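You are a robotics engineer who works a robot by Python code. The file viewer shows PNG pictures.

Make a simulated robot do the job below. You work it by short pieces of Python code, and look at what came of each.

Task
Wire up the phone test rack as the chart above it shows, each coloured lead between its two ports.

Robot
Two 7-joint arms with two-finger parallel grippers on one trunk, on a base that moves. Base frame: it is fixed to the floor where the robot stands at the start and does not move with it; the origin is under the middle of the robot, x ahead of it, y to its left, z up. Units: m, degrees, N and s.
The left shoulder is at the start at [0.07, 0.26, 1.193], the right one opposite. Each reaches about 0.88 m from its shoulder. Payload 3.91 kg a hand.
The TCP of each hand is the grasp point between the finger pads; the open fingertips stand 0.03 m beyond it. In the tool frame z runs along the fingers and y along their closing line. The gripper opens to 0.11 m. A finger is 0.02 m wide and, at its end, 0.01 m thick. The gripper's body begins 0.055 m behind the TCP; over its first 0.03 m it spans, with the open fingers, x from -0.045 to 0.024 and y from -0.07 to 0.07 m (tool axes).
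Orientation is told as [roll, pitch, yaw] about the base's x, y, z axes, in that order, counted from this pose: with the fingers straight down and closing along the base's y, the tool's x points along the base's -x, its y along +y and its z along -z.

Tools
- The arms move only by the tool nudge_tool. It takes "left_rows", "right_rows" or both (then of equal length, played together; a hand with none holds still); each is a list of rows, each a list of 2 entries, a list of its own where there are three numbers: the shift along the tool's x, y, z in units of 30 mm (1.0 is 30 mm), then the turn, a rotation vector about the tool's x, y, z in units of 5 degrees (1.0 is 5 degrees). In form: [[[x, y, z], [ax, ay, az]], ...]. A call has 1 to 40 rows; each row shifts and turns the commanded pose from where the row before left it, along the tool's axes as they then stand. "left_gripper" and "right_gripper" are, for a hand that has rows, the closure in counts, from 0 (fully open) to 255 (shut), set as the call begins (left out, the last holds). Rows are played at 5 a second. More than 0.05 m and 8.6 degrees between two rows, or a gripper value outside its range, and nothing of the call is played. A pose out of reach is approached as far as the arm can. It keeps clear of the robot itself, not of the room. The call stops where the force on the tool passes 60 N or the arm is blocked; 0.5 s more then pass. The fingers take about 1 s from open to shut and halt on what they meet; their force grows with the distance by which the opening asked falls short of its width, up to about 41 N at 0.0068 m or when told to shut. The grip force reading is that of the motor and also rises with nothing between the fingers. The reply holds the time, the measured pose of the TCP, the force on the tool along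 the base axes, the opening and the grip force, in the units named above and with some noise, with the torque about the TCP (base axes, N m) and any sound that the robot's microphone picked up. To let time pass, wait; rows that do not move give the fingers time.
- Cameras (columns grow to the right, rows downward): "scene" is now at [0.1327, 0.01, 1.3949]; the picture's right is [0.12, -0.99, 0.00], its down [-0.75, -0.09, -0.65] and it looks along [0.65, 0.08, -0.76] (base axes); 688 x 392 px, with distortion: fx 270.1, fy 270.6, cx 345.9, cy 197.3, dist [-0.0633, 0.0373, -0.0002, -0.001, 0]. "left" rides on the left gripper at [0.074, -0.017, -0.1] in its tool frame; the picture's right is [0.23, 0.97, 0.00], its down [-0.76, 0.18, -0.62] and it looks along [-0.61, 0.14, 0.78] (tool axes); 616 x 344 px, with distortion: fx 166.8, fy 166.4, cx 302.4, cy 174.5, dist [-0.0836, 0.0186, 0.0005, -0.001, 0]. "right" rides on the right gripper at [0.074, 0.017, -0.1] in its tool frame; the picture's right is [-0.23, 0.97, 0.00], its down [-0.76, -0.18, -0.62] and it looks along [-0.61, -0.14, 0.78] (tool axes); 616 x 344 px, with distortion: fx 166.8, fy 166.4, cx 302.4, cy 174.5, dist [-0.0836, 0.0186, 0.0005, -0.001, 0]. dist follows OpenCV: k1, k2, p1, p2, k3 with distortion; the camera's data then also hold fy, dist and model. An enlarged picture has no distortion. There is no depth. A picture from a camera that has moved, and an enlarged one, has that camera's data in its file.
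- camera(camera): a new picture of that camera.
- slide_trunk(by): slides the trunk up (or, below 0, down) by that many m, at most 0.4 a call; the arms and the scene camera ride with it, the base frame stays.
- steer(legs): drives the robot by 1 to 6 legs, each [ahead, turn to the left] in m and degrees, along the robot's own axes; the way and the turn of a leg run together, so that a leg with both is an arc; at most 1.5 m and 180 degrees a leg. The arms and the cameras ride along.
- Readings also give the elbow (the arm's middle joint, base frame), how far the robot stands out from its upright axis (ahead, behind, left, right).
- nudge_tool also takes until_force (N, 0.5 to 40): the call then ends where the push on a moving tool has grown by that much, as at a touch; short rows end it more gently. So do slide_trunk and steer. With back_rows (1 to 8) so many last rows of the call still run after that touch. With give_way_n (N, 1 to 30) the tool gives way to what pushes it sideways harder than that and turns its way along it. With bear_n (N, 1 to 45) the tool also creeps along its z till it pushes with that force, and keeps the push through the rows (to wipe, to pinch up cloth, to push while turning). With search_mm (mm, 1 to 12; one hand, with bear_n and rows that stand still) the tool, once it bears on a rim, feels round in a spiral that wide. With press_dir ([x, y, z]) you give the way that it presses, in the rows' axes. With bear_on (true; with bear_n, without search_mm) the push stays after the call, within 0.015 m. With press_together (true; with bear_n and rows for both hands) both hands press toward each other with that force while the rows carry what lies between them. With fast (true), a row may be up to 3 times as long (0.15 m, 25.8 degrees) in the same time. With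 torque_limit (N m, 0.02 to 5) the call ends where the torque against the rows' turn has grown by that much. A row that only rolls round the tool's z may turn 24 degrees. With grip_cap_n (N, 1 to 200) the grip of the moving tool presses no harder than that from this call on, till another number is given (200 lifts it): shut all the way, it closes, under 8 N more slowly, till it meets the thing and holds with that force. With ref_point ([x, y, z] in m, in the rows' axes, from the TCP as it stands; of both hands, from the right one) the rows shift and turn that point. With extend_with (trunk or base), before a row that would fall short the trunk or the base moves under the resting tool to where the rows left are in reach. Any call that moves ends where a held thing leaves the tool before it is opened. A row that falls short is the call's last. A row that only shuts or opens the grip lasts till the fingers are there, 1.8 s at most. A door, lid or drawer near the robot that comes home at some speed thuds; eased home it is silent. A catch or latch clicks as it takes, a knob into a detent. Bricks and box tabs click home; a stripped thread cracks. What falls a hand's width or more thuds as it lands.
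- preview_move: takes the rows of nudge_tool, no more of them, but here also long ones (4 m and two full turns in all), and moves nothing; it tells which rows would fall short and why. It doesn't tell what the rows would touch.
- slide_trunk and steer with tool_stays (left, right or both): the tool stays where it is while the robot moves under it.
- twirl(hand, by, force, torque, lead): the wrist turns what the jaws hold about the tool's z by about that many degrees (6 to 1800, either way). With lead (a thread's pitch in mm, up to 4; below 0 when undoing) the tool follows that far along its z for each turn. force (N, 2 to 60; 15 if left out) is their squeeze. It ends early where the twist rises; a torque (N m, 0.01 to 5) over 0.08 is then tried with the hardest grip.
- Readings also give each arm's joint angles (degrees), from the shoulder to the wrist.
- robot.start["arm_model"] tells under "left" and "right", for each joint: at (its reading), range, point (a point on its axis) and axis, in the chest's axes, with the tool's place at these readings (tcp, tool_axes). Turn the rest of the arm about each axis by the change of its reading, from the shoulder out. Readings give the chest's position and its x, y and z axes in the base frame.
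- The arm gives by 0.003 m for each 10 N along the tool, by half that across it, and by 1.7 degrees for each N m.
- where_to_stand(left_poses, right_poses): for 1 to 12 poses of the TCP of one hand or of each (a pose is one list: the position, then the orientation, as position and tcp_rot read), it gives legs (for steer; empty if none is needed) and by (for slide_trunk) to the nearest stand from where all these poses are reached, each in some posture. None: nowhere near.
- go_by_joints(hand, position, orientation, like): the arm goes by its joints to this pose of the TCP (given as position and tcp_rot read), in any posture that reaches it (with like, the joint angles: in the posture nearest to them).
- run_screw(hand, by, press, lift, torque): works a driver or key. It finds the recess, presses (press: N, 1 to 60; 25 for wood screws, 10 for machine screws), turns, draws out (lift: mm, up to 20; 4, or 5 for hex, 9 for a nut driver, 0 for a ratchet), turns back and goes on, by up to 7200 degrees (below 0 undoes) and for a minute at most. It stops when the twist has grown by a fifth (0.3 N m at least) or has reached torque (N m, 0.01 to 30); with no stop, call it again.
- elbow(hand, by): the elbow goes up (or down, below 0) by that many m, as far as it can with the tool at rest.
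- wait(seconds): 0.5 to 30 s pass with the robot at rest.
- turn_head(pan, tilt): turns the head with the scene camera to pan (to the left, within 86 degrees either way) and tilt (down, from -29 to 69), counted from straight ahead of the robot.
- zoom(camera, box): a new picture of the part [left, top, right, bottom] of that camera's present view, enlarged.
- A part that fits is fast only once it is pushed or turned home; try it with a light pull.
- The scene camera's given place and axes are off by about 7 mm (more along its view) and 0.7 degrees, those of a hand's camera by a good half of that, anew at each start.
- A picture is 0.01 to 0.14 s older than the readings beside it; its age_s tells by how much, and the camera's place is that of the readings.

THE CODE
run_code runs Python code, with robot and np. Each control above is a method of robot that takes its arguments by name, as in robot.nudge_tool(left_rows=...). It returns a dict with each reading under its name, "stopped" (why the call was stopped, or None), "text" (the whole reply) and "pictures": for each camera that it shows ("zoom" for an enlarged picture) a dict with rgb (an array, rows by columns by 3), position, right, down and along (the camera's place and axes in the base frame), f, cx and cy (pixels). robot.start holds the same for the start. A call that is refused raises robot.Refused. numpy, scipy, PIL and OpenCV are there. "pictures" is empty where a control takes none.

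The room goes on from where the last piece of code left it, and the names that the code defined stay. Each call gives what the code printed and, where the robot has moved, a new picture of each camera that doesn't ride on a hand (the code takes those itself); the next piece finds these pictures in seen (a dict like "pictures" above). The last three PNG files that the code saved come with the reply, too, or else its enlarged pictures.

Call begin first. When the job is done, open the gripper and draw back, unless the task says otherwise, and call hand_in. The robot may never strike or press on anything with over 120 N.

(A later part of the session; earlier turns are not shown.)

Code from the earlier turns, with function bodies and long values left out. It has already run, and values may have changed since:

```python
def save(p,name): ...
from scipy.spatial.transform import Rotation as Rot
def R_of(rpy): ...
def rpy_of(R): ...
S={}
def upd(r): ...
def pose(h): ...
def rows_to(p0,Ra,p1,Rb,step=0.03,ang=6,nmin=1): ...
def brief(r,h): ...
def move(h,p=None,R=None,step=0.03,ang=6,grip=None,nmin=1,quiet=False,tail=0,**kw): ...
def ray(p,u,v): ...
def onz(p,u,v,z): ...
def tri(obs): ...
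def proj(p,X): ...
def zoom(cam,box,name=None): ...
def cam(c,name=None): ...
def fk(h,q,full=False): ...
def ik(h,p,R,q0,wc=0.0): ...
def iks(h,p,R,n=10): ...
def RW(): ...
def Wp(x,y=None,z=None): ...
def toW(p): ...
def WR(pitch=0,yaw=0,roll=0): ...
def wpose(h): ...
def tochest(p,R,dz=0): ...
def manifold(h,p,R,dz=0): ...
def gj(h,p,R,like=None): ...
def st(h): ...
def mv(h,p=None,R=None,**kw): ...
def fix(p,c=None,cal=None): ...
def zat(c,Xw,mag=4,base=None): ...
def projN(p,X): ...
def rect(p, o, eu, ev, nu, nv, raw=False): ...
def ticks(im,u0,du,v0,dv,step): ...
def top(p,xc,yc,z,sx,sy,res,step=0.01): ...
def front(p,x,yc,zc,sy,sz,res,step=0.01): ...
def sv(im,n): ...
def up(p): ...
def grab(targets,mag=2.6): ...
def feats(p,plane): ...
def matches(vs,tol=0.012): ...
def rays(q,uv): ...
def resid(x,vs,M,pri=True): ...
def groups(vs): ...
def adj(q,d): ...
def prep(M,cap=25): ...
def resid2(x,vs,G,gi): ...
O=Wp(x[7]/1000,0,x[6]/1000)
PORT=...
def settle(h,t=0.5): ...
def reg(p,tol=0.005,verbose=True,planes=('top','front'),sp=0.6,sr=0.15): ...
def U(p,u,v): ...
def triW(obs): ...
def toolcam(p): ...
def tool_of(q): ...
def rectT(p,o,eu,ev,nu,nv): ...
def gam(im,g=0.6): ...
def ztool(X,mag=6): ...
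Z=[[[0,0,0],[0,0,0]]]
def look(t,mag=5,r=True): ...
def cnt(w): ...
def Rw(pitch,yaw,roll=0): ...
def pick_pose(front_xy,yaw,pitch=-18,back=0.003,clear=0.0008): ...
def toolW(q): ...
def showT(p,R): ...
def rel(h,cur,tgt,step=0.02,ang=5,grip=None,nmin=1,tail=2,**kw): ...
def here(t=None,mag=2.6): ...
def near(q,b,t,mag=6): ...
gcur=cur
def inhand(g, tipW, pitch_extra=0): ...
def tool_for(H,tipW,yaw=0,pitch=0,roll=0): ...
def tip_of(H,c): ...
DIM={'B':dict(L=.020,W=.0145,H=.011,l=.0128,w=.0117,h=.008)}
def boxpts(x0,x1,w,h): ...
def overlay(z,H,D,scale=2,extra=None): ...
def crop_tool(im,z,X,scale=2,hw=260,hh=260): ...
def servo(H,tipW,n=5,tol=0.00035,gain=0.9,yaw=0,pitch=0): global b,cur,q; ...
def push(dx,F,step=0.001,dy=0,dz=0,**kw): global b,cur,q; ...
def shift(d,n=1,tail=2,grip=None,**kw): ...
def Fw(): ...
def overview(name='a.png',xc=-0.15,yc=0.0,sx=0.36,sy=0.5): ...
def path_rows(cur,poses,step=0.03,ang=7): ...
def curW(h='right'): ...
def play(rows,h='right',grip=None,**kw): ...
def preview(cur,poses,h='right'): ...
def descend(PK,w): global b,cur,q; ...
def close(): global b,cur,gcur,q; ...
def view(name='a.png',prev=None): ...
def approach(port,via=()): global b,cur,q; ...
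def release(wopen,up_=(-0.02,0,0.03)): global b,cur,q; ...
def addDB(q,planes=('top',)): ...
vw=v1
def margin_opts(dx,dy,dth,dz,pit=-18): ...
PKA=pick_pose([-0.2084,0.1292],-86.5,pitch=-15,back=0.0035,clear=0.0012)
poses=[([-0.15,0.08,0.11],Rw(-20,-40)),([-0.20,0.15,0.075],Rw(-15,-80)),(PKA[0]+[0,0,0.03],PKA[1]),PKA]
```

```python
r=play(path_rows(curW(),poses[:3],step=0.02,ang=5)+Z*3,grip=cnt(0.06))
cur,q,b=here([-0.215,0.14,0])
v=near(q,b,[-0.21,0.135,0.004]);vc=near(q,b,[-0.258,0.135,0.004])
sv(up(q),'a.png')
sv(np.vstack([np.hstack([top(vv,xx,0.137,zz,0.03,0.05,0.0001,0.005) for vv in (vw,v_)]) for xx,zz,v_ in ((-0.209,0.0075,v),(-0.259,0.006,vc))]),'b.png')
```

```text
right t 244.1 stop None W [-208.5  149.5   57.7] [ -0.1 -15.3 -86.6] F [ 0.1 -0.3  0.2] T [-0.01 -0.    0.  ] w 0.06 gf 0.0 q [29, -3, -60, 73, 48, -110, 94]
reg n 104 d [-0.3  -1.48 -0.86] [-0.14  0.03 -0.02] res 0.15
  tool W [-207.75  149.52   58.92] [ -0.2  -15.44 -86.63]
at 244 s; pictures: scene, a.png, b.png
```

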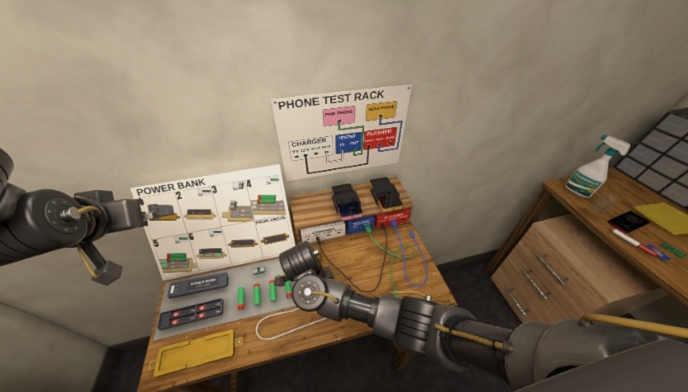

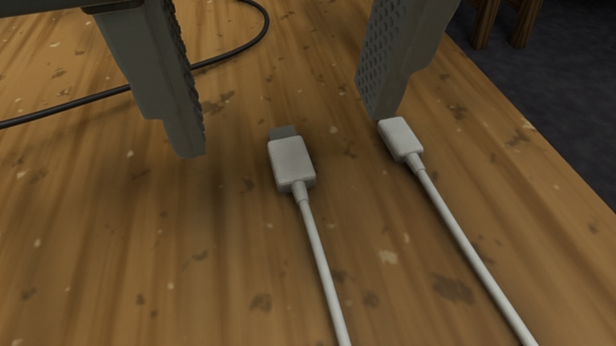

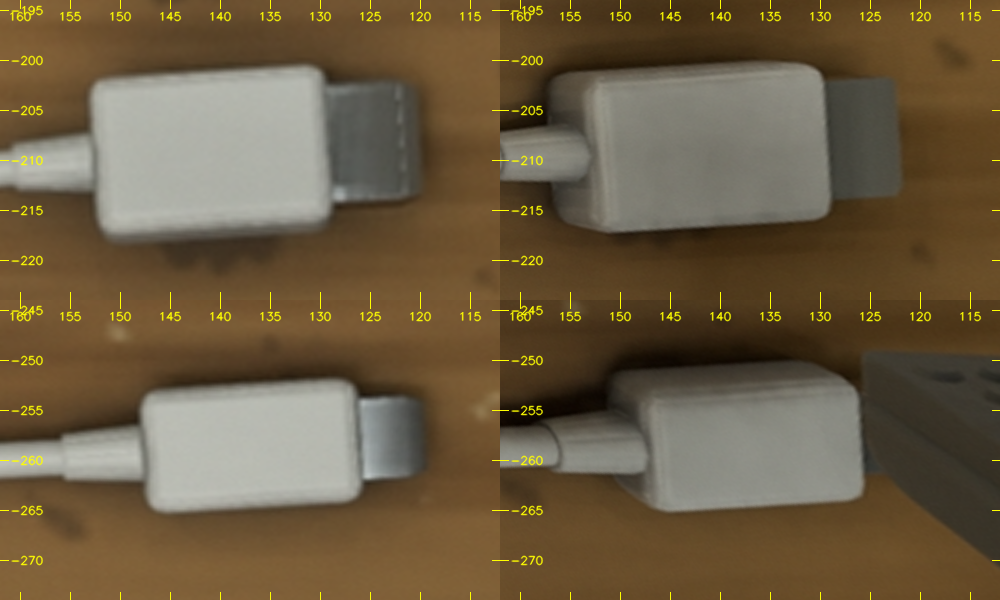

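```python
addDB(q)
descend(PKA,0.026)
close()
D=DIM['A'];H=inhand(gcur,[-0.2078,0.1205,0.004]);print(H);zg=view()
via=[(cur[0]+[0,-0.01,0.025],cur[1]),([-0.195,0.10,0.075],Rw(-15,-62)),([-0.15,0.065,0.085],Rw(-15,-25)),([-0.09,0.0576,0.075],Rw(-15,0))]
preview(cur,via+[tool_for(H,np.array(PORT['FAST'])+[0.009,0,0])])
```

```text
right t 245.6 stop None W [-210.8  151.1   42.4] [  0.1 -14.9 -86.6] F [ 0.1 -0.2  0.7] T [0.02 0.02 0.03] w 0.0262 gf 0.0 q [28, -4, -58, 70, 48, -106, 93]
reg n 146 d [ 1.14 -1.05  0.27] [-0.23  0.02 -0.04] res 0.13
  tool W [-209.88  150.28   43.17] [ -0.   -14.96 -86.66]
right t 247.4 stop None W [-210.   151.    32.8] [ -0.1 -14.9 -86.3] F [-0.8  0.5  1.2] T [-0.02  0.    0.  ] w 0.0262 gf 0.0 q [27, -5, -57, 68, 47, -104, 92]
reg n 94 d [-0.41 -0.44 -1.15] [-0.1   0.13 -0.03] res 0.15
  tool W [-209.37  150.14   33.67] [ -0.02 -14.91 -86.15]
right t 248.8 stop None W [-211.5  150.9   27.9] [  0.  -15.  -86.7] F [-0.1 -0.   0.4] T [-0.01 -0.    0.  ] w 0.0262 gf 0.0 q [26, -5, -56, 68, 47, -103, 92]
reg n 77 d [ 0.71 -1.65 -0.22] [-0.11  0.01 -0.06] res 0.17
  tool W [-210.22  149.31   29.18] [ -0.02 -14.96 -86.68]
   err [-0.56 -0.53 -0.75] corner z 0.45
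right t 249.8 stop None W [-210.1  151.4   30.3] [  0.2 -14.9 -86.5] F [-0.1  0.1 -0.5] T [-0.01 -0.    0.  ] w 0.0262 gf 0.1 q [26, -5, -56, 68, 47, -103, 92]
reg n 78 d [ 0.88  0.29 -0.7 ] [-0.06  0.01  0.03] res 0.14
  tool W [-209.76  149.95   30.36] [  0.23 -14.98 -86.48]
   err [-0.1   0.1   0.42] corner z 1.63
right t 251.6 stop None W [-209.8  151.6   30.2] [  0.2 -14.9 -86.5] F [-0.2 -0.3  1.4] T [ 0.02 -0.03  0.  ] w 0.0147 gf 41.0 q [26, -5, -56, 68, 47, -103, 92]
reg n 74 d [ 0.81  0.2  -0.74] [-0.06  0.01  0.03] res 0.15
  tool W [-209.61  150.04   30.22] [  0.23 -14.98 -86.49]
(array([-0.0218,  0.    ,  0.033 ]), array([[-0.966 ,  0.    , -0.2585],
       [-0.    ,  1.    , -0.    ],
       [ 0.2585, -0.    , -0.966 ]]))
every row is in reach
at 252 s; pictures: scene, a.png
```

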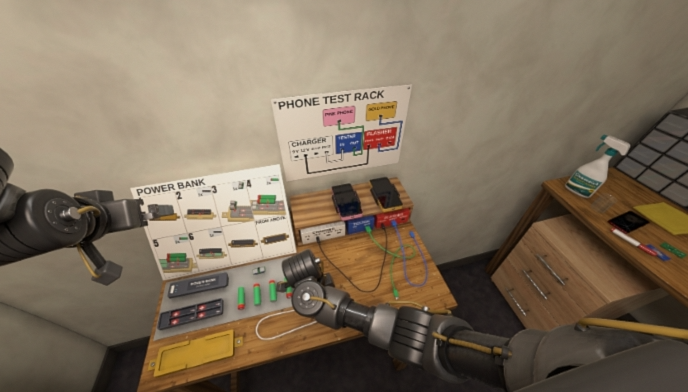

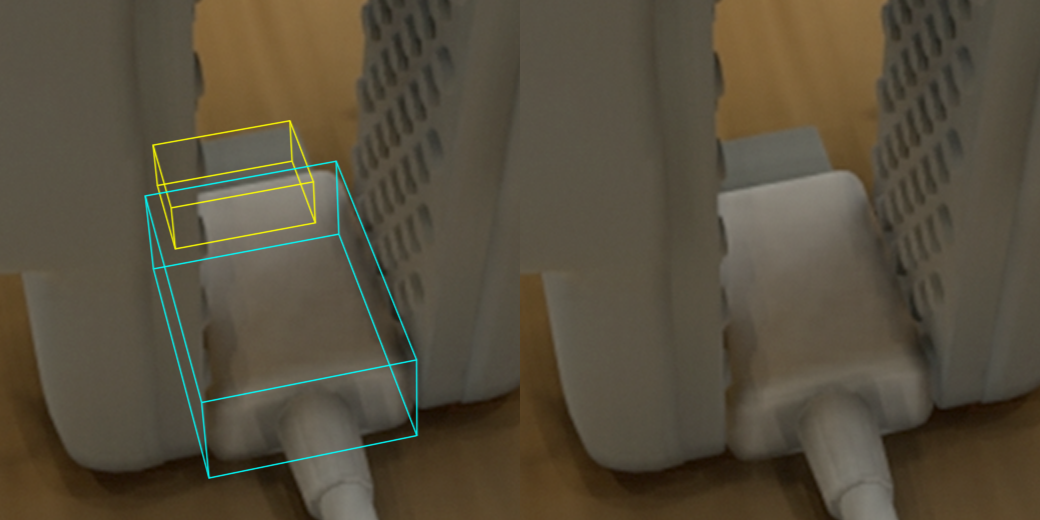

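```python
approach('FAST',via)
servo(H,np.array(PORT['FAST'])+[-0.004,0,0],tol=0.0005)
z=view('a.png',zg);sv(up(q),'c.png');zs=zoom('scene',[250,200,450,350],'b.png')
```

```text
right t 256.9 stop None W [-52.2  56.1  62.2] [  0.1 -15.    0.2] F [-1.   0.1  0.2] T [-0.02  0.02 -0.03] w 0.015 gf 41.3 q [30, -4, -13, 65, 5, -80, 9]
reg n 196 d [-1.22  0.08  1.43] [ 0.1  -0.05 -0.08] res 0.11
  tool W [-51.2   56.54  62.86] [  0.12 -15.07   0.12]
   TIP [-21.56  56.68  36.68]
right t 258.2 stop None W [-32.1  57.4  59.8] [  0.1 -15.    0.2] F [0.3 0.4 0. ] T [0.03 0.03 0.01] w 0.0148 gf 40.2 q [33, -5, -12, 58, 5, -77, 9]
reg n 222 d [ 1.63 -1.25 -0.17] [ 0.07 -0.01 -0.05] res 0.12
  tool W [-32.9   57.09  60.9 ] [  0.06 -15.02   0.07]
   TIP err [ 0.72 -0.44 -1.11]
right t 259.2 stop None W [-33.3  57.9  60.6] [  0.1 -15.    0.2] F [-1.  -0.1 -1.1] T [ 0.   -0.01  0.01] w 0.0148 gf 41.2 q [33, -5, -12, 59, 5, -77, 9]
reg n 221 d [-0.8   0.02  0.46] [ 0.1  -0.04 -0.15] res 0.09
  tool W [-33.56  57.64  61.72] [  0.07 -14.96   0.06]
   TIP err [ 0.03  0.11 -0.32]
at 259 s; pictures: scene, a.png, c.png, b.png
```

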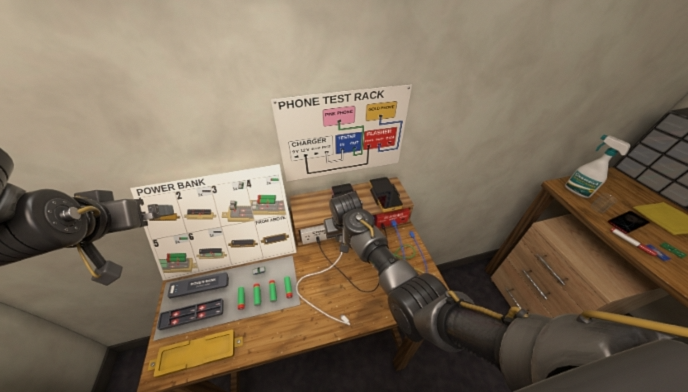

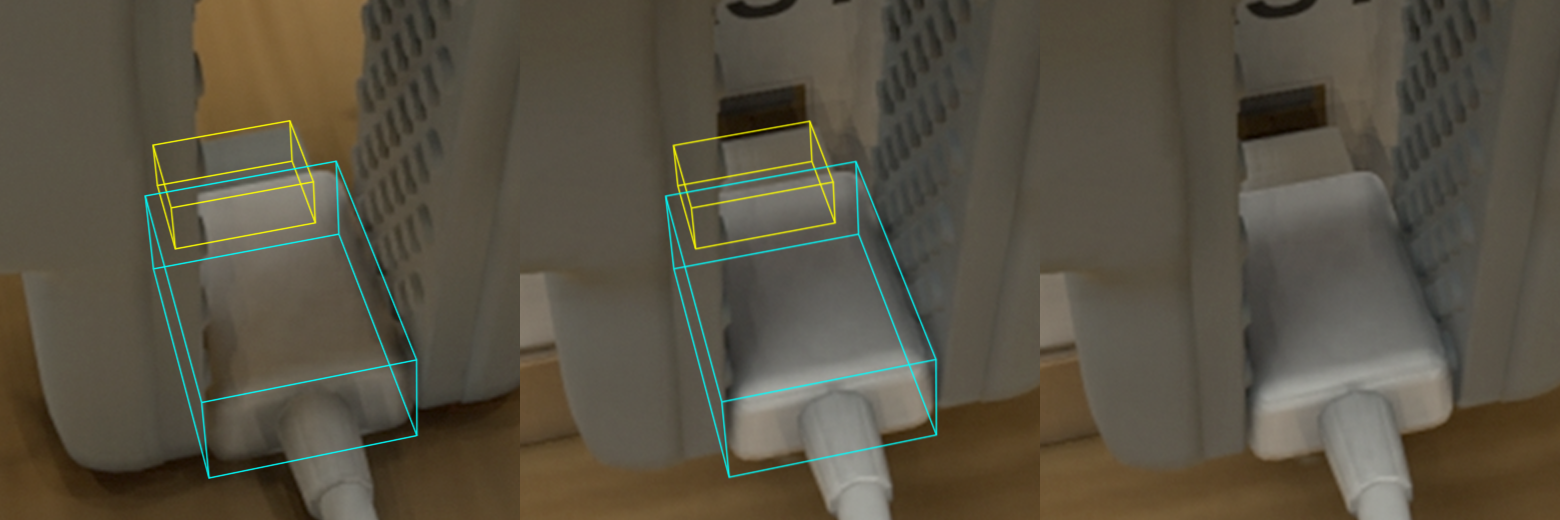

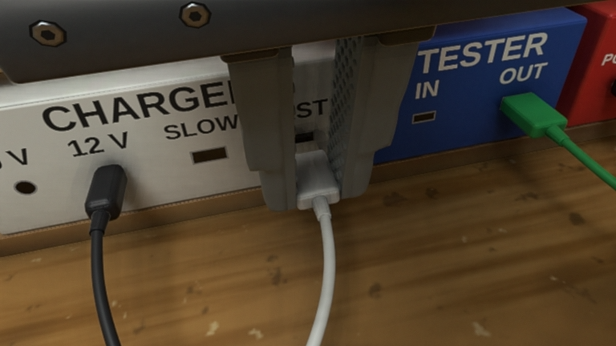

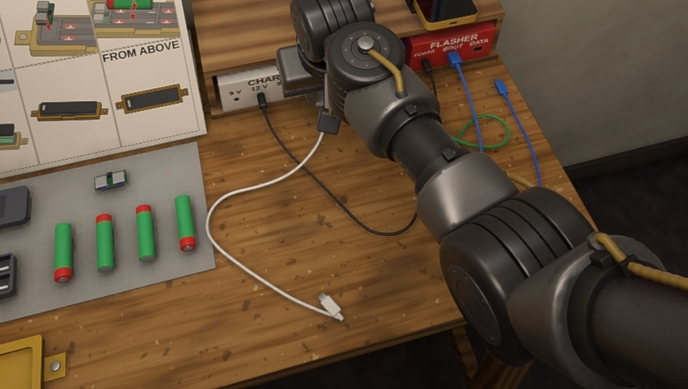

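```python
def insert():
    r=push(0.010,9,step=0.0007)
    if tip_of(H,cur)[0]<0.002 and np.abs(tip_of(H,cur)[1:]-np.array(PT[1:])).max()<0.0008:
        r=push(0.006,9,step=0.0005)
    if tip_of(H,cur)[0]>0.0018:
        r=push(D['l']-tip_of(H,cur)[0]+0.006,14,step=0.0007)
PT=PORT['FAST'];insert();z=view()
```

```text
right t 262.6 stop None W [-26.8  58.8  61.3] [  0.1 -14.8   0. ] F [-6.9  0.7  2.3] T [0.05 0.18 0.04] w 0.0148 gf 41.0 q [35, -6, -12, 55, 4, -76, 9]
reg n 194 d [-0.39  0.26 -0.16] [-0.02  0.01 -0.06] res 0.1
  tool W [-26.43  58.36  62.21] [  0.08 -14.67   0.12]
   TIP [ 3.03 58.46 35.82]
right t 266.5 stop stopped in row 17 (right hand): the force on the tool changed by as much as was asked; the commanded pose now lies on the row's line, as far along as the tool got W [-19.7  59.5  61.4] [ -0.2 -14.1   0.2] F [-7.7 -2.5  4.2] T [-0.04  0.13 -0.07] w 0.0148 gf 41.0 q [37, -6, -12, 52, 4, -75, 9]
   >> heard: snap
   >> stopped in row 17 (right hand): the force on the tool changed by as much as was asked; the commanded pose now lies on the row's line, as far along as the tool got
reg n 200 d [ 0.58 -0.58 -0.21] [ 0.01 -0.   -0.06] res 0.12
  tool W [-20.73  58.59  62.43] [ -0.23 -14.06   0.11]
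   TIP [ 8.44 58.51 35.73]
at 266 s; pictures: scene, a.png
```

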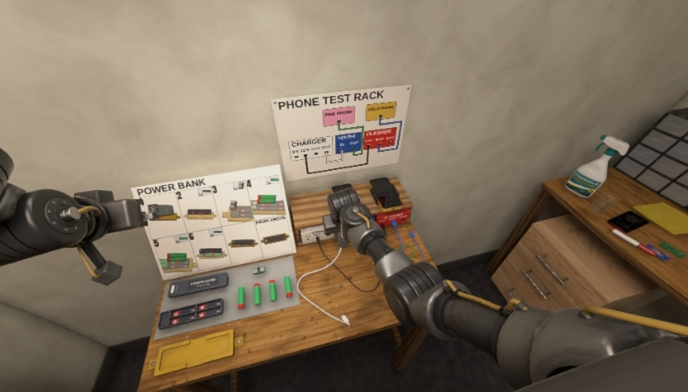

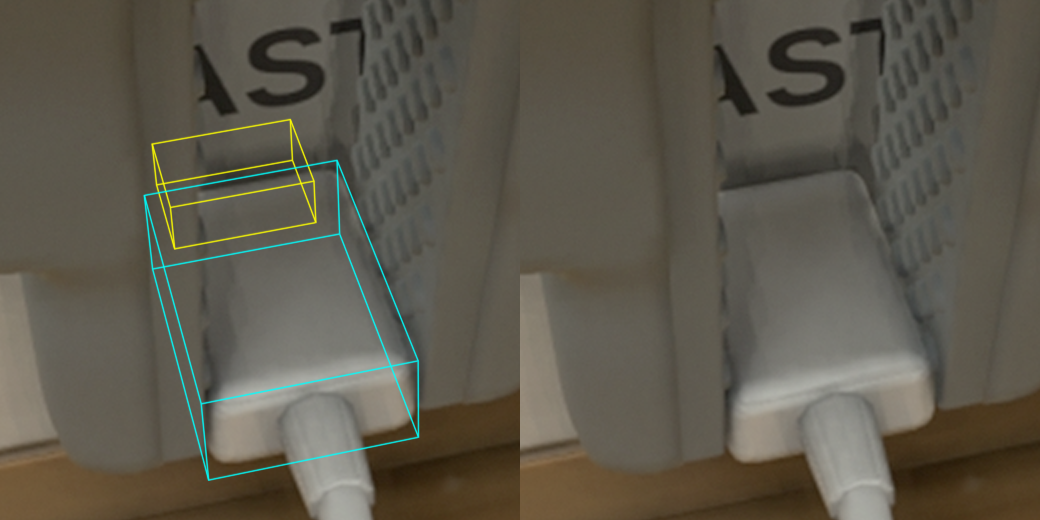

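```python
release(0.026)
zs=zoom('scene',[315,295,385,335],'c.png')
poses=[([-0.12,0.06,0.11],Rw(-20,-20)),([-0.22,0.11,0.09],Rw(-20,-50))]
preview(curW(),poses)
s2=cam('scene');print(toW(onz(s2,346,320,O[2]+0.005)),toW(onz(s2,325,313,O[2]+0.002)))
```

```text
right t 267.5 stop None W [-21.7  59.   60.7] [ -0.1 -15.1   0.1] F [-3.3  0.2  0.9] T [-0.01  0.04  0.03] w 0.0148 gf 40.6 q [35, -6, -12, 54, 5, -75, 9]
right t 268.6 stop None W [-21.8  59.   60.6] [ -0.  -15.3  -0.1] F [-0.5 -0.7  1.8] T [-0.01 -0.05 -0.01] w 0.0148 gf 41.0 q [35, -6, -12, 54, 5, -75, 9]
right t 269.7 stop None W [-21.9  58.9  60.6] [ -0.  -15.4  -0.1] F [2.2 1.6 2.1] T [ 0.02 -0.12  0.  ] w 0.0148 gf 40.8 q [35, -6, -12, 55, 5, -75, 9]
reg n 192 d [-0.18 -1.03 -0.54] [ 0.02  0.08 -0.04] res 0.11
  tool W [-21.35  58.42  61.85] [  0.02 -15.38   0.06]
   TIP after pull [ 8.43 58.46 35.84]
right t 271.3 stop None W [-22.8  57.7  60.1] [  0.2 -15.    0.1] F [-0.6  0.3 -0.9] T [0.01 0.   0.01] w 0.0259 gf 0.1 q [35, -6, -12, 54, 4, -75, 9]
right t 272.2 stop None W [-25.7  57.9  72.9] [  0.2 -15.    0.1] F [-0.4 -0.3  0.1] T [ 0.01 -0.02 -0.03] w 0.0259 gf 0.0 q [34, -5, -12, 58, 5, -78, 9]
right t 273.4 stop None W [-45.5  59.  102.8] [  0.2 -15.    0.1] F [-0.5  0.5 -1. ] T [0.   0.   0.01] w 0.0259 gf 0.0 q [31, -4, -14, 70, 6, -86, 9]
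every row is in reach
[-0.2776  0.1141  0.005 ] [-0.2428  0.167   0.002 ]
at 273 s; pictures: scene, c.png
```

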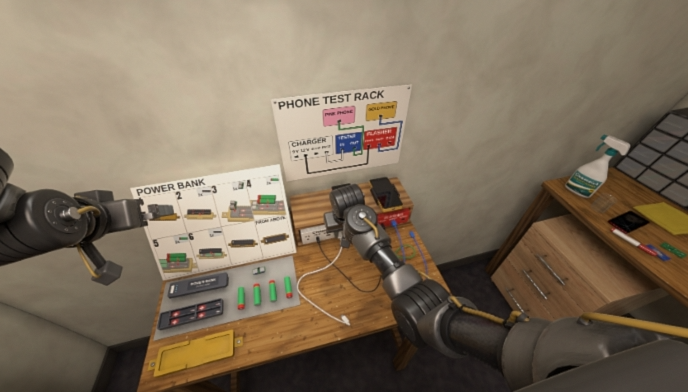

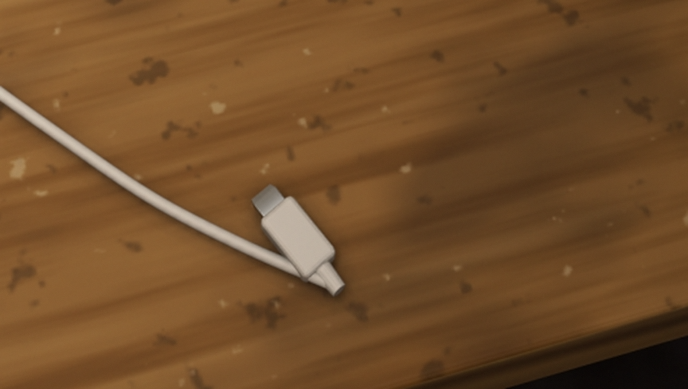

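```python
poses=[([-0.14,0.07,0.11],Rw(-20,0)),([-0.22,0.10,0.085],Rw(-20,10))]
r=play(path_rows(curW(),poses,step=0.02,ang=5)+Z*3,grip=cnt(0.08))
cur,q,b=here([-0.25,0.12,0])
v1=near(q,b,[-0.275,0.115,0.004],5)
sv(up(v1),'a.png');sv(top(v1,-0.275,0.12,0.006,0.07,0.07,0.0001,0.005),'b.png')
```

```text
right t 276.0 stop None W [-221.5  100.5   85.6] [ -0.2 -20.3  10.1] F [-0.1 -0.7  0. ] T [-0.03  0.02  0.03] w 0.0803 gf 0.0 q [7, 5, -32, 106, 8, -90, 16]
reg n 76 d [-0.15 -0.52 -0.31] [0.   0.01 0.  ] res 0.11
  tool W [-220.75  100.25   85.86] [ -0.32 -20.09  10.03]
at 276 s; pictures: scene, a.png, b.png
```

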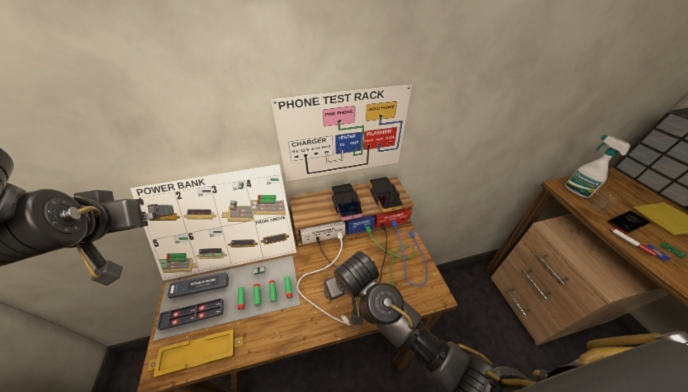

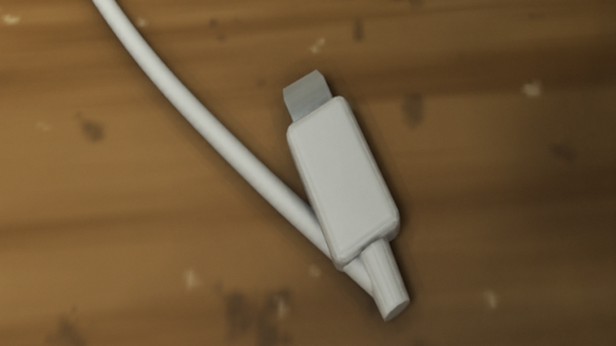

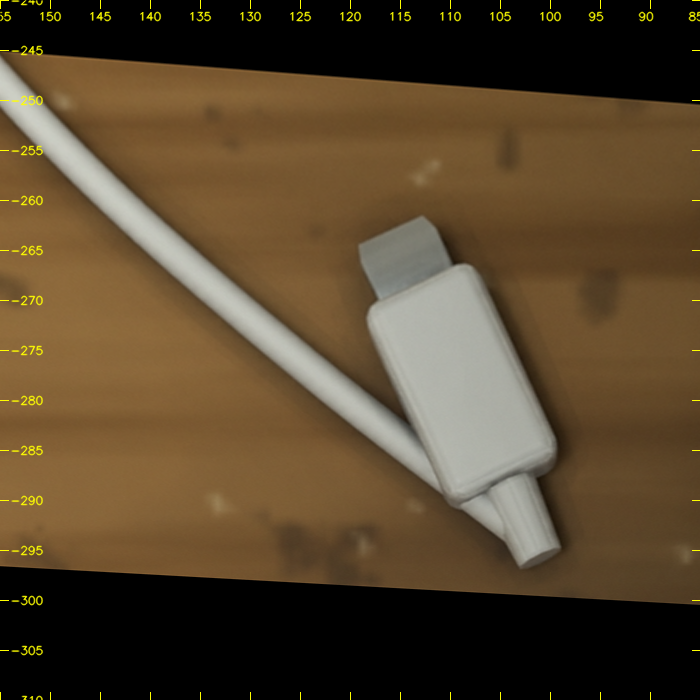

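```python
addDB(q)
poses=[([-0.26,0.09,0.07],Rw(-32,-45))]
preview(cur,poses)
r=play(path_rows(curW(),poses,step=0.02,ang=5)+Z*3,grip=cnt(0.10))
cur,q,b=here([-0.27,0.11,0])
v2=near(q,b,[-0.279,0.11,0.004],6)
sv(np.vstack([up(v1),up(v2)]),'a.png')
```

```text
every row is in reach
right t 279.1 stop None W [-260.2   88.5   68.4] [ -0.2 -31.9 -45.3] F [-0.5 -0.1 -0.1] T [-0.01 -0.04 -0.05] w 0.0999 gf 0.0 q [33, 17, -86, 100, 28, -108, 97]
reg n 101 d [ 2.13 -1.32  0.14] [-0.07 -0.06 -0.09] res 0.13
  tool W [-258.84   88.56   69.27] [ -0.38 -32.   -45.2 ]
at 279 s; pictures: scene, a.png
```

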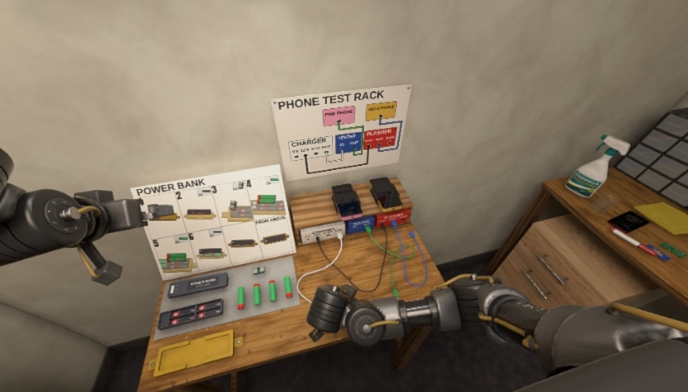

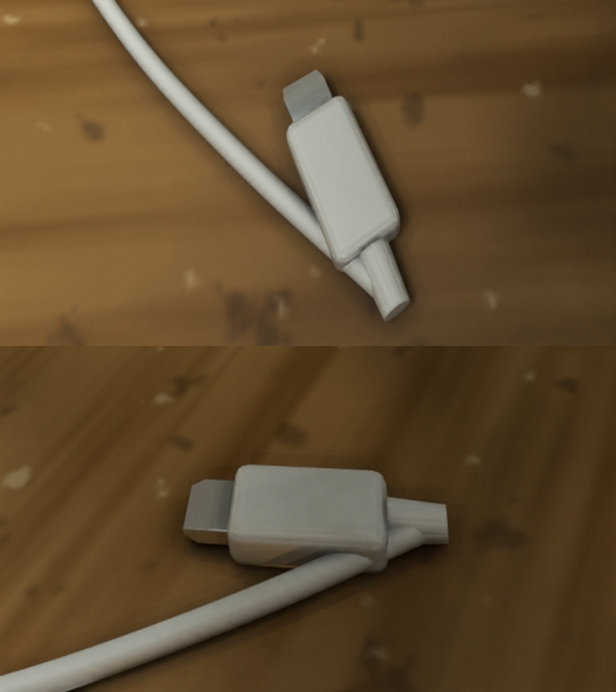

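```python
PK=pick_pose([-0.2683,0.1132],23.8,pitch=-22,back=0.0035,clear=0.0014);showT(*PK)
poses=[([-0.28,0.10,0.075],Rw(-25,0)),(PK[0]+[0,0,0.035],PK[1])]
preview(cur,poses+[PK])
r=play(path_rows(cur,poses,step=0.02,ang=5)+Z*3,grip=cnt(0.05))
cur,q,b=here([-0.28,0.11,0]);addDB(q)
v3=near(q,b,[-0.279,0.11,0.004],6)
sv(np.hstack([top(v,-0.279,0.112,0.0062,0.05,0.05,0.0001,0.005) for v in(v1,v2,v3)]),'b.png')
descend(PK,0.025)
D=DIM['C'];H=inhand(cur,[-0.2623,0.1159,0.0032]);z=view()
```

```text
tool W [-289.73  103.75   30.18] [ -0.  -22.   23.8]
every row is in reach
right t 282.8 stop None W [-292.8  102.9   64.3] [  0.4 -22.   24.2] F [ 0.1  0.4 -1.2] T [0.01 0.03 0.03] w 0.0498 gf 0.1 q [-6, 4, -26, 113, 0, -84, 3]
reg n 148 d [0.22 0.07 0.56] [ 0.11  0.01 -0.05] res 0.1
  tool W [-290.24  103.3    65.74] [  0.41 -21.96  24.11]
right t 284.5 stop None W [-290.9  103.4   42.6] [ -0.5 -22.   24. ] F [0.2 0.2 0. ] T [ 0.02 -0.02  0.01] w 0.0246 gf 0.0 q [-5, 7, -30, 110, 2, -80, 6]
reg n 134 d [ 0.59 -0.23  1.03] [-0.02 -0.08 -0.05] res 0.11
  tool W [-290.42  103.93   43.49] [ -0.47 -22.08  23.85]
right t 286.3 stop None W [-289.6  104.2   32. ] [  0.1 -22.   23.5] F [-0.2  0.2  0.3] T [0.   0.02 0.04] w 0.0246 gf 0.1 q [-6, 5, -27, 108, 0, -78, 5]
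reg n 141 d [ 0.71 -0.52 -1.07] [ 0.02  0.01 -0.01] res 0.11
  tool W [-288.73  104.07   33.1 ] [  0.24 -21.88  23.6 ]
right t 287.7 stop None W [-290.2  103.1   29.9] [  0.1 -22.   23.5] F [ 0.1  1.  -0.6] T [0.01 0.01 0.  ] w 0.0246 gf 0.2 q [-6, 5, -27, 107, 0, -78, 5]
reg n 129 d [ 0.29 -0.78  0.72] [-0.01 -0.04 -0.05] res 0.1
  tool W [-289.52  103.55   30.29] [  0.24 -21.93  23.58]
   err [ 0.21 -0.2   0.11] corner z 1.51
at 288 s; pictures: scene, b.png, a.png
```

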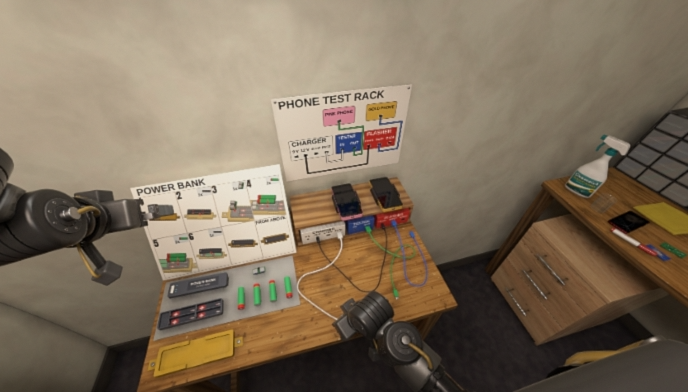

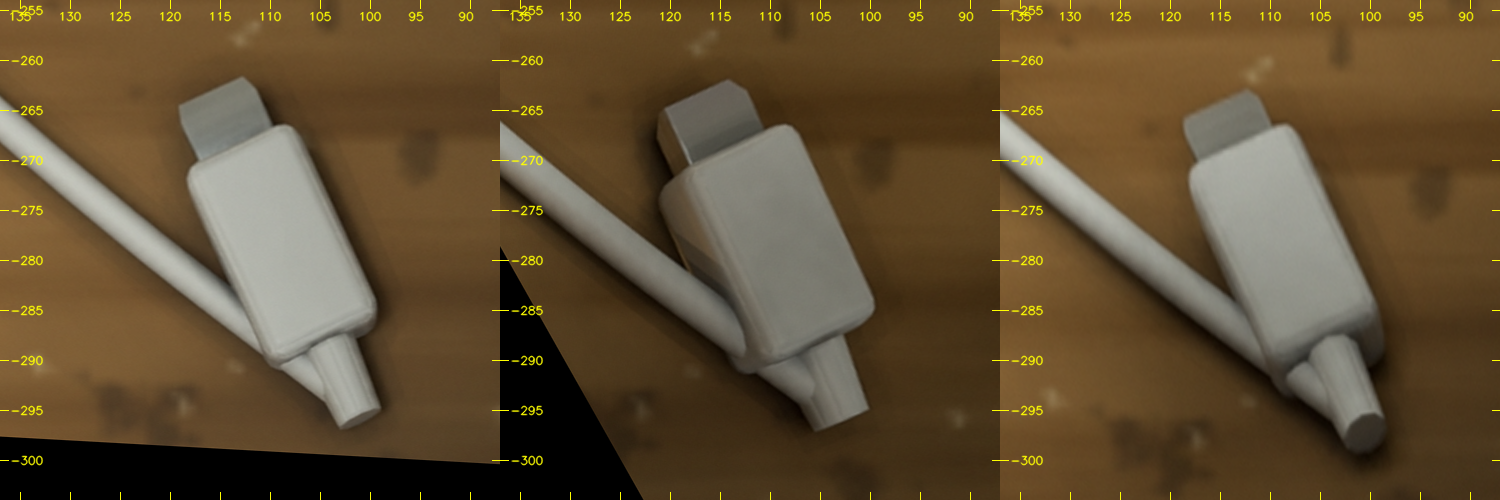

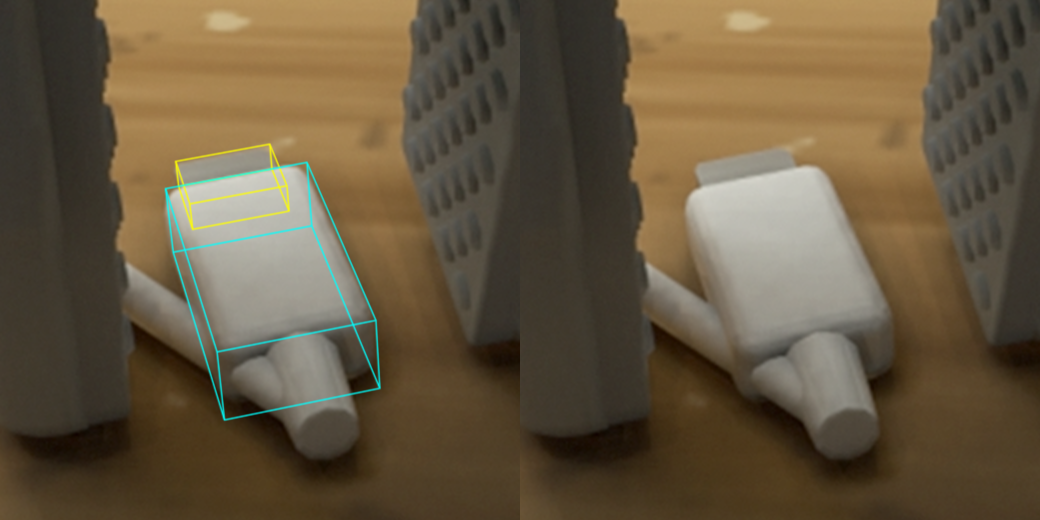

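```python
upd(robot.nudge_tool(right_rows=Z*4,right_gripper=cnt(0.019)));st('right')
cur,q,b=here([-0.28,0.11,0]);z0=view()
upd(robot.nudge_tool(right_rows=Z*4,right_gripper=cnt(0.0145)));st('right')
cur,q,b=here([-0.28,0.11,0]);z=view(prev=z0)
```

```text
right t 288.9 stop None W [-290.   103.3   29.9] [  0.1 -22.   23.5] F [0.2 0.2 0.3] T [-0.02 -0.01  0.03] w 0.0185 gf 0.0 q [-6, 5, -27, 107, 0, -78, 5]
reg n 133 d [ 0.25 -0.88  0.79] [-0.01 -0.03 -0.03] res 0.11
  tool W [-289.43  103.63   30.25] [  0.24 -21.92  23.59]
right t 289.9 stop None W [-291.3  103.6   29.3] [  0.1 -22.   23.5] F [ 0.9 -0.5  0.5] T [ 0.01 -0.01 -0.04] w 0.0145 gf 0.6 q [-6, 5, -28, 107, 1, -78, 5]
reg n 130 d [-0.32 -0.02  0.31] [0.11 0.03 0.  ] res 0.12
  tool W [-290.29  103.83   30.14] [  0.26 -21.91  23.61]
at 290 s; pictures: scene, a.png
```

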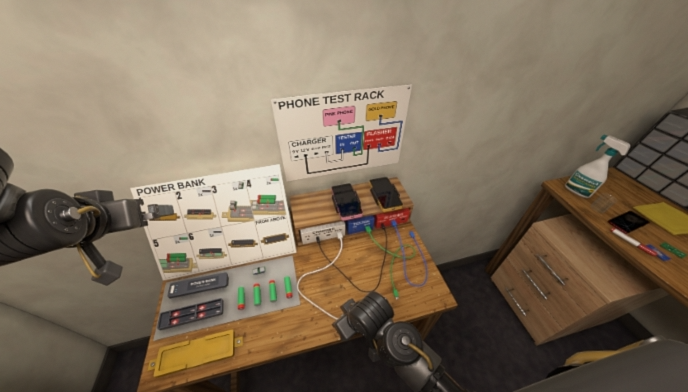

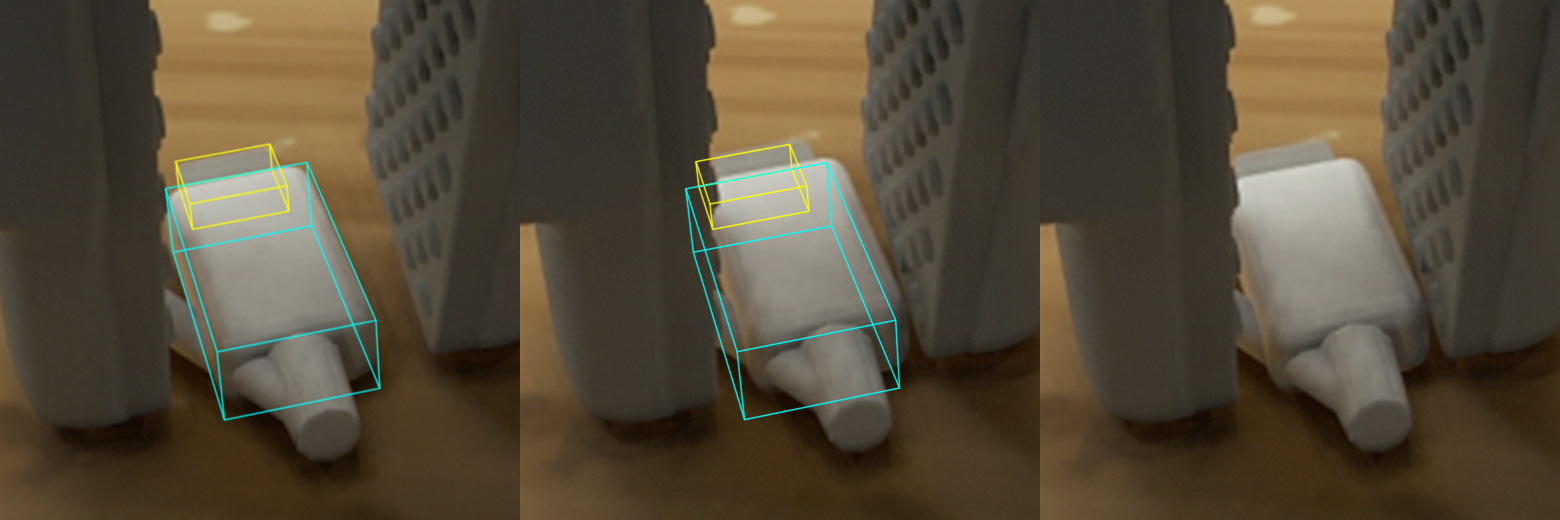

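```python
upd(robot.nudge_tool(right_rows=Z*7,right_gripper=255,grip_cap_n=10));st('right')
cur,q,b=here([-0.28,0.11,0]);z=view(prev=z)
```

```text
right t 291.9 stop None W [-291.6  103.3   29.2] [ -0.1 -22.3  23.7] F [0.1 0.5 0.8] T [-0.01 -0.01  0.  ] w 0.0117 gf 12.8 q [-6, 6, -29, 107, 1, -77, 5]
reg n 108 d [ 0.15  0.04 -0.09] [ 0.01 -0.02 -0.09] res 0.11
  tool W [-290.6   103.53   30.04] [ -0.07 -22.3   23.72]
at 292 s; pictures: scene, a.png
```

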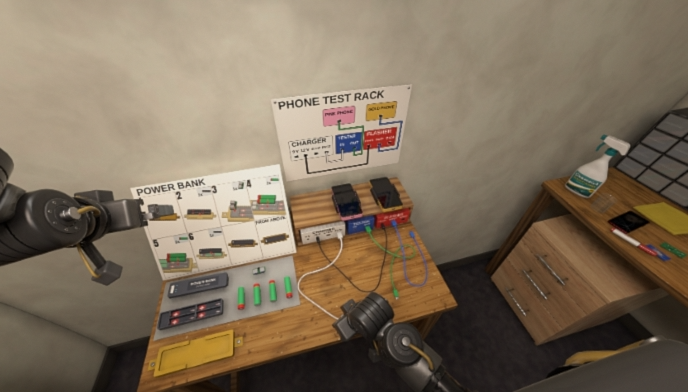

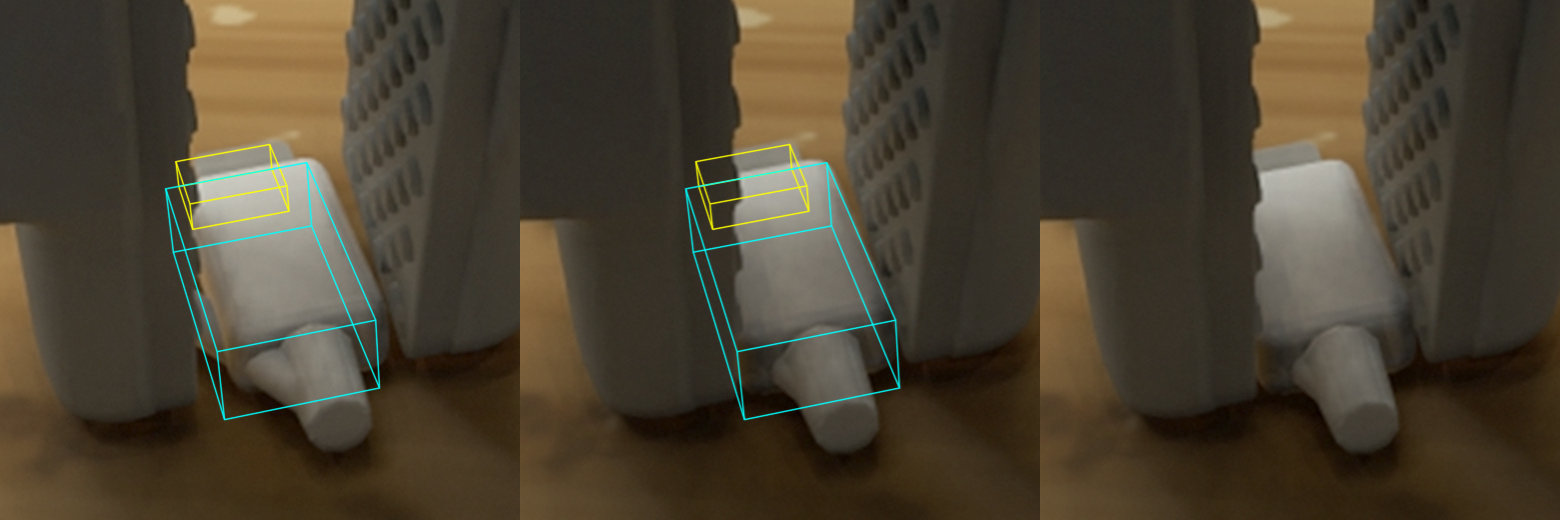

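```python
upd(robot.nudge_tool(right_rows=Z*4,right_gripper=255,grip_cap_n=200));st('right')
cur,q,b=here([-0.28,0.11,0]);gcur=cur
H=inhand(gcur,[-0.2624,0.1159,0.0032]);print(H);zg=view()
rel('right',cur,(cur[0]+[0.01,0.0,0.05],cur[1]),step=0.005,tail=2)
cur,q,b=here([-0.26,0.11,0]);z=view(prev=zg);sv(up(q),'b.png')
```

```text
right t 292.8 stop None W [-291.6  103.4   29.2] [ -0.1 -22.3  23.7] F [0.  0.5 0.2] T [ 0.02  0.02 -0.03] w 0.0109 gf 40.6 q [-6, 6, -29, 107, 1, -77, 5]
reg n 117 d [ 0.33 -0.07 -0.05] [ 0.02  0.   -0.06] res 0.11
  tool W [-290.5   103.57   30.03] [ -0.05 -22.27  23.74]
(array([-0.0182,  0.    ,  0.0365]), array([[-0.9254,  0.    , -0.379 ],
       [ 0.    ,  1.    ,  0.    ],
       [ 0.379 ,  0.    , -0.9254]]))
right t 295.5 stop None W [-281.9  102.6   79.3] [ -0.  -22.3  23.7] F [ 0.5  0.1 -0.1] T [-0.04 -0.01 -0.01] w 0.0109 gf 39.9 q [-4, 4, -27, 114, 0, -86, 4]
reg n 213 d [-0.66 -0.69 -0.15] [ 0.02  0.03 -0.02] res 0.1
  tool W [-280.39  103.62   80.25] [ -0.07 -22.23  23.71]
at 296 s; pictures: scene, a.png, b.png
```

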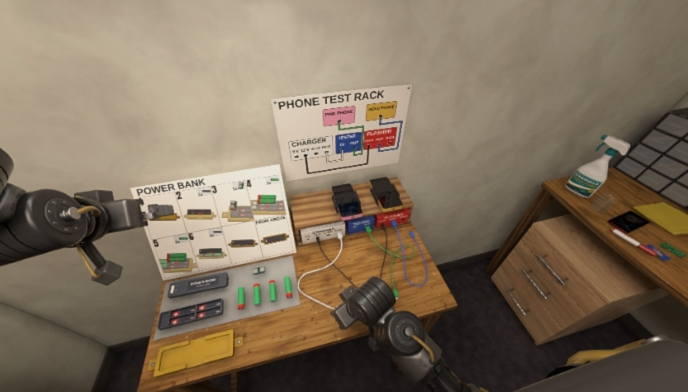

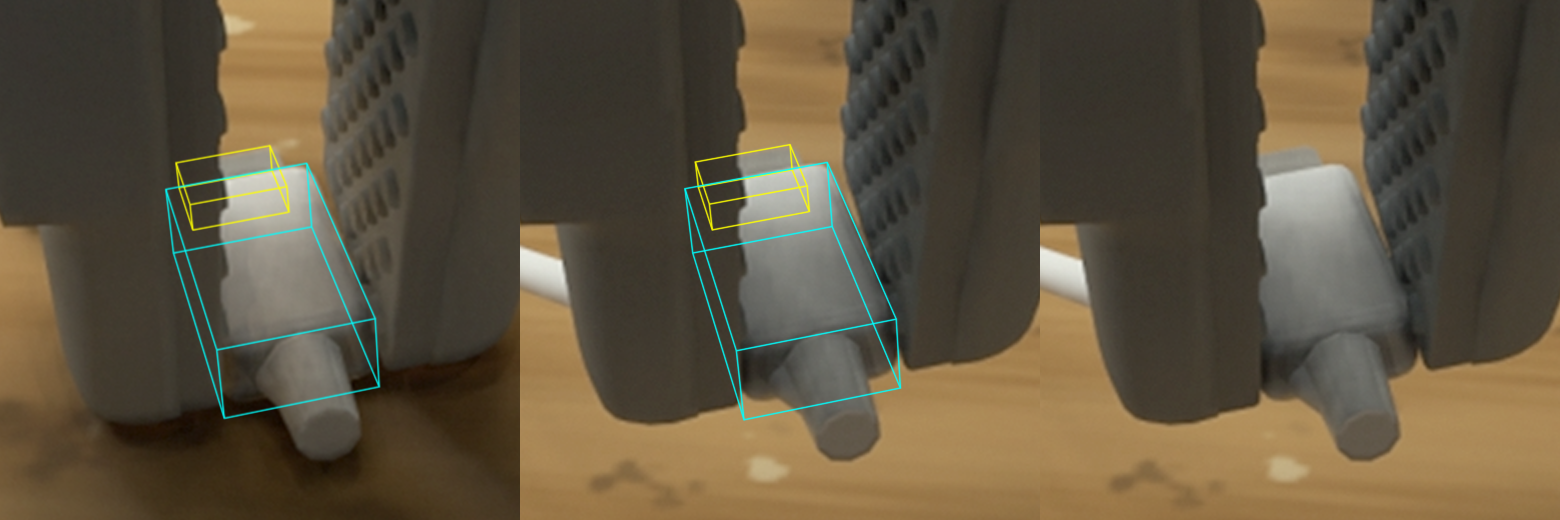

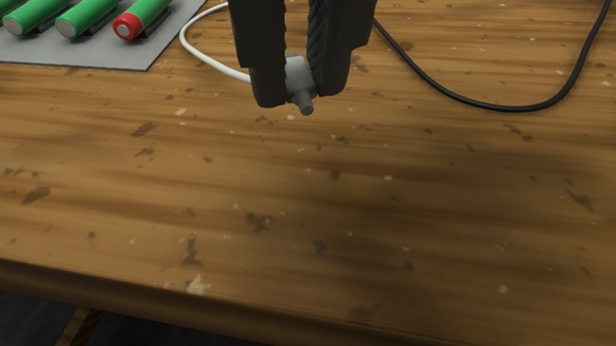

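```python
poses=[([-0.27,0.02,0.085],Rw(-22,-10)),([-0.24,-0.03,0.09],Rw(-22,-35))]
preview(cur,poses)
r=play(path_rows(cur,poses,step=0.01,ang=4)+Z*2)
cur,q,b=here();z=view(prev=zg);sv(up(q),'b.png');zs=zoom('scene',[270,220,450,340],'c.png')
```

```text
every row is in reach
right t 299.3 stop None W [-239.4  -29.7   88.7] [  0.  -21.8 -34.7] F [0.1 0.9 0.2] T [0.02 0.02 0.  ] w 0.0109 gf 40.6 q [10, 24, -41, 111, 19, -98, 58]
reg n 82 d [ 0.84 -0.19 -0.21] [-0.05  0.02 -0.05] res 0.14
  tool W [-239.    -30.11   89.84] [  0.   -21.72 -34.7 ]
at 299 s; pictures: scene, a.png, b.png, c.png
```

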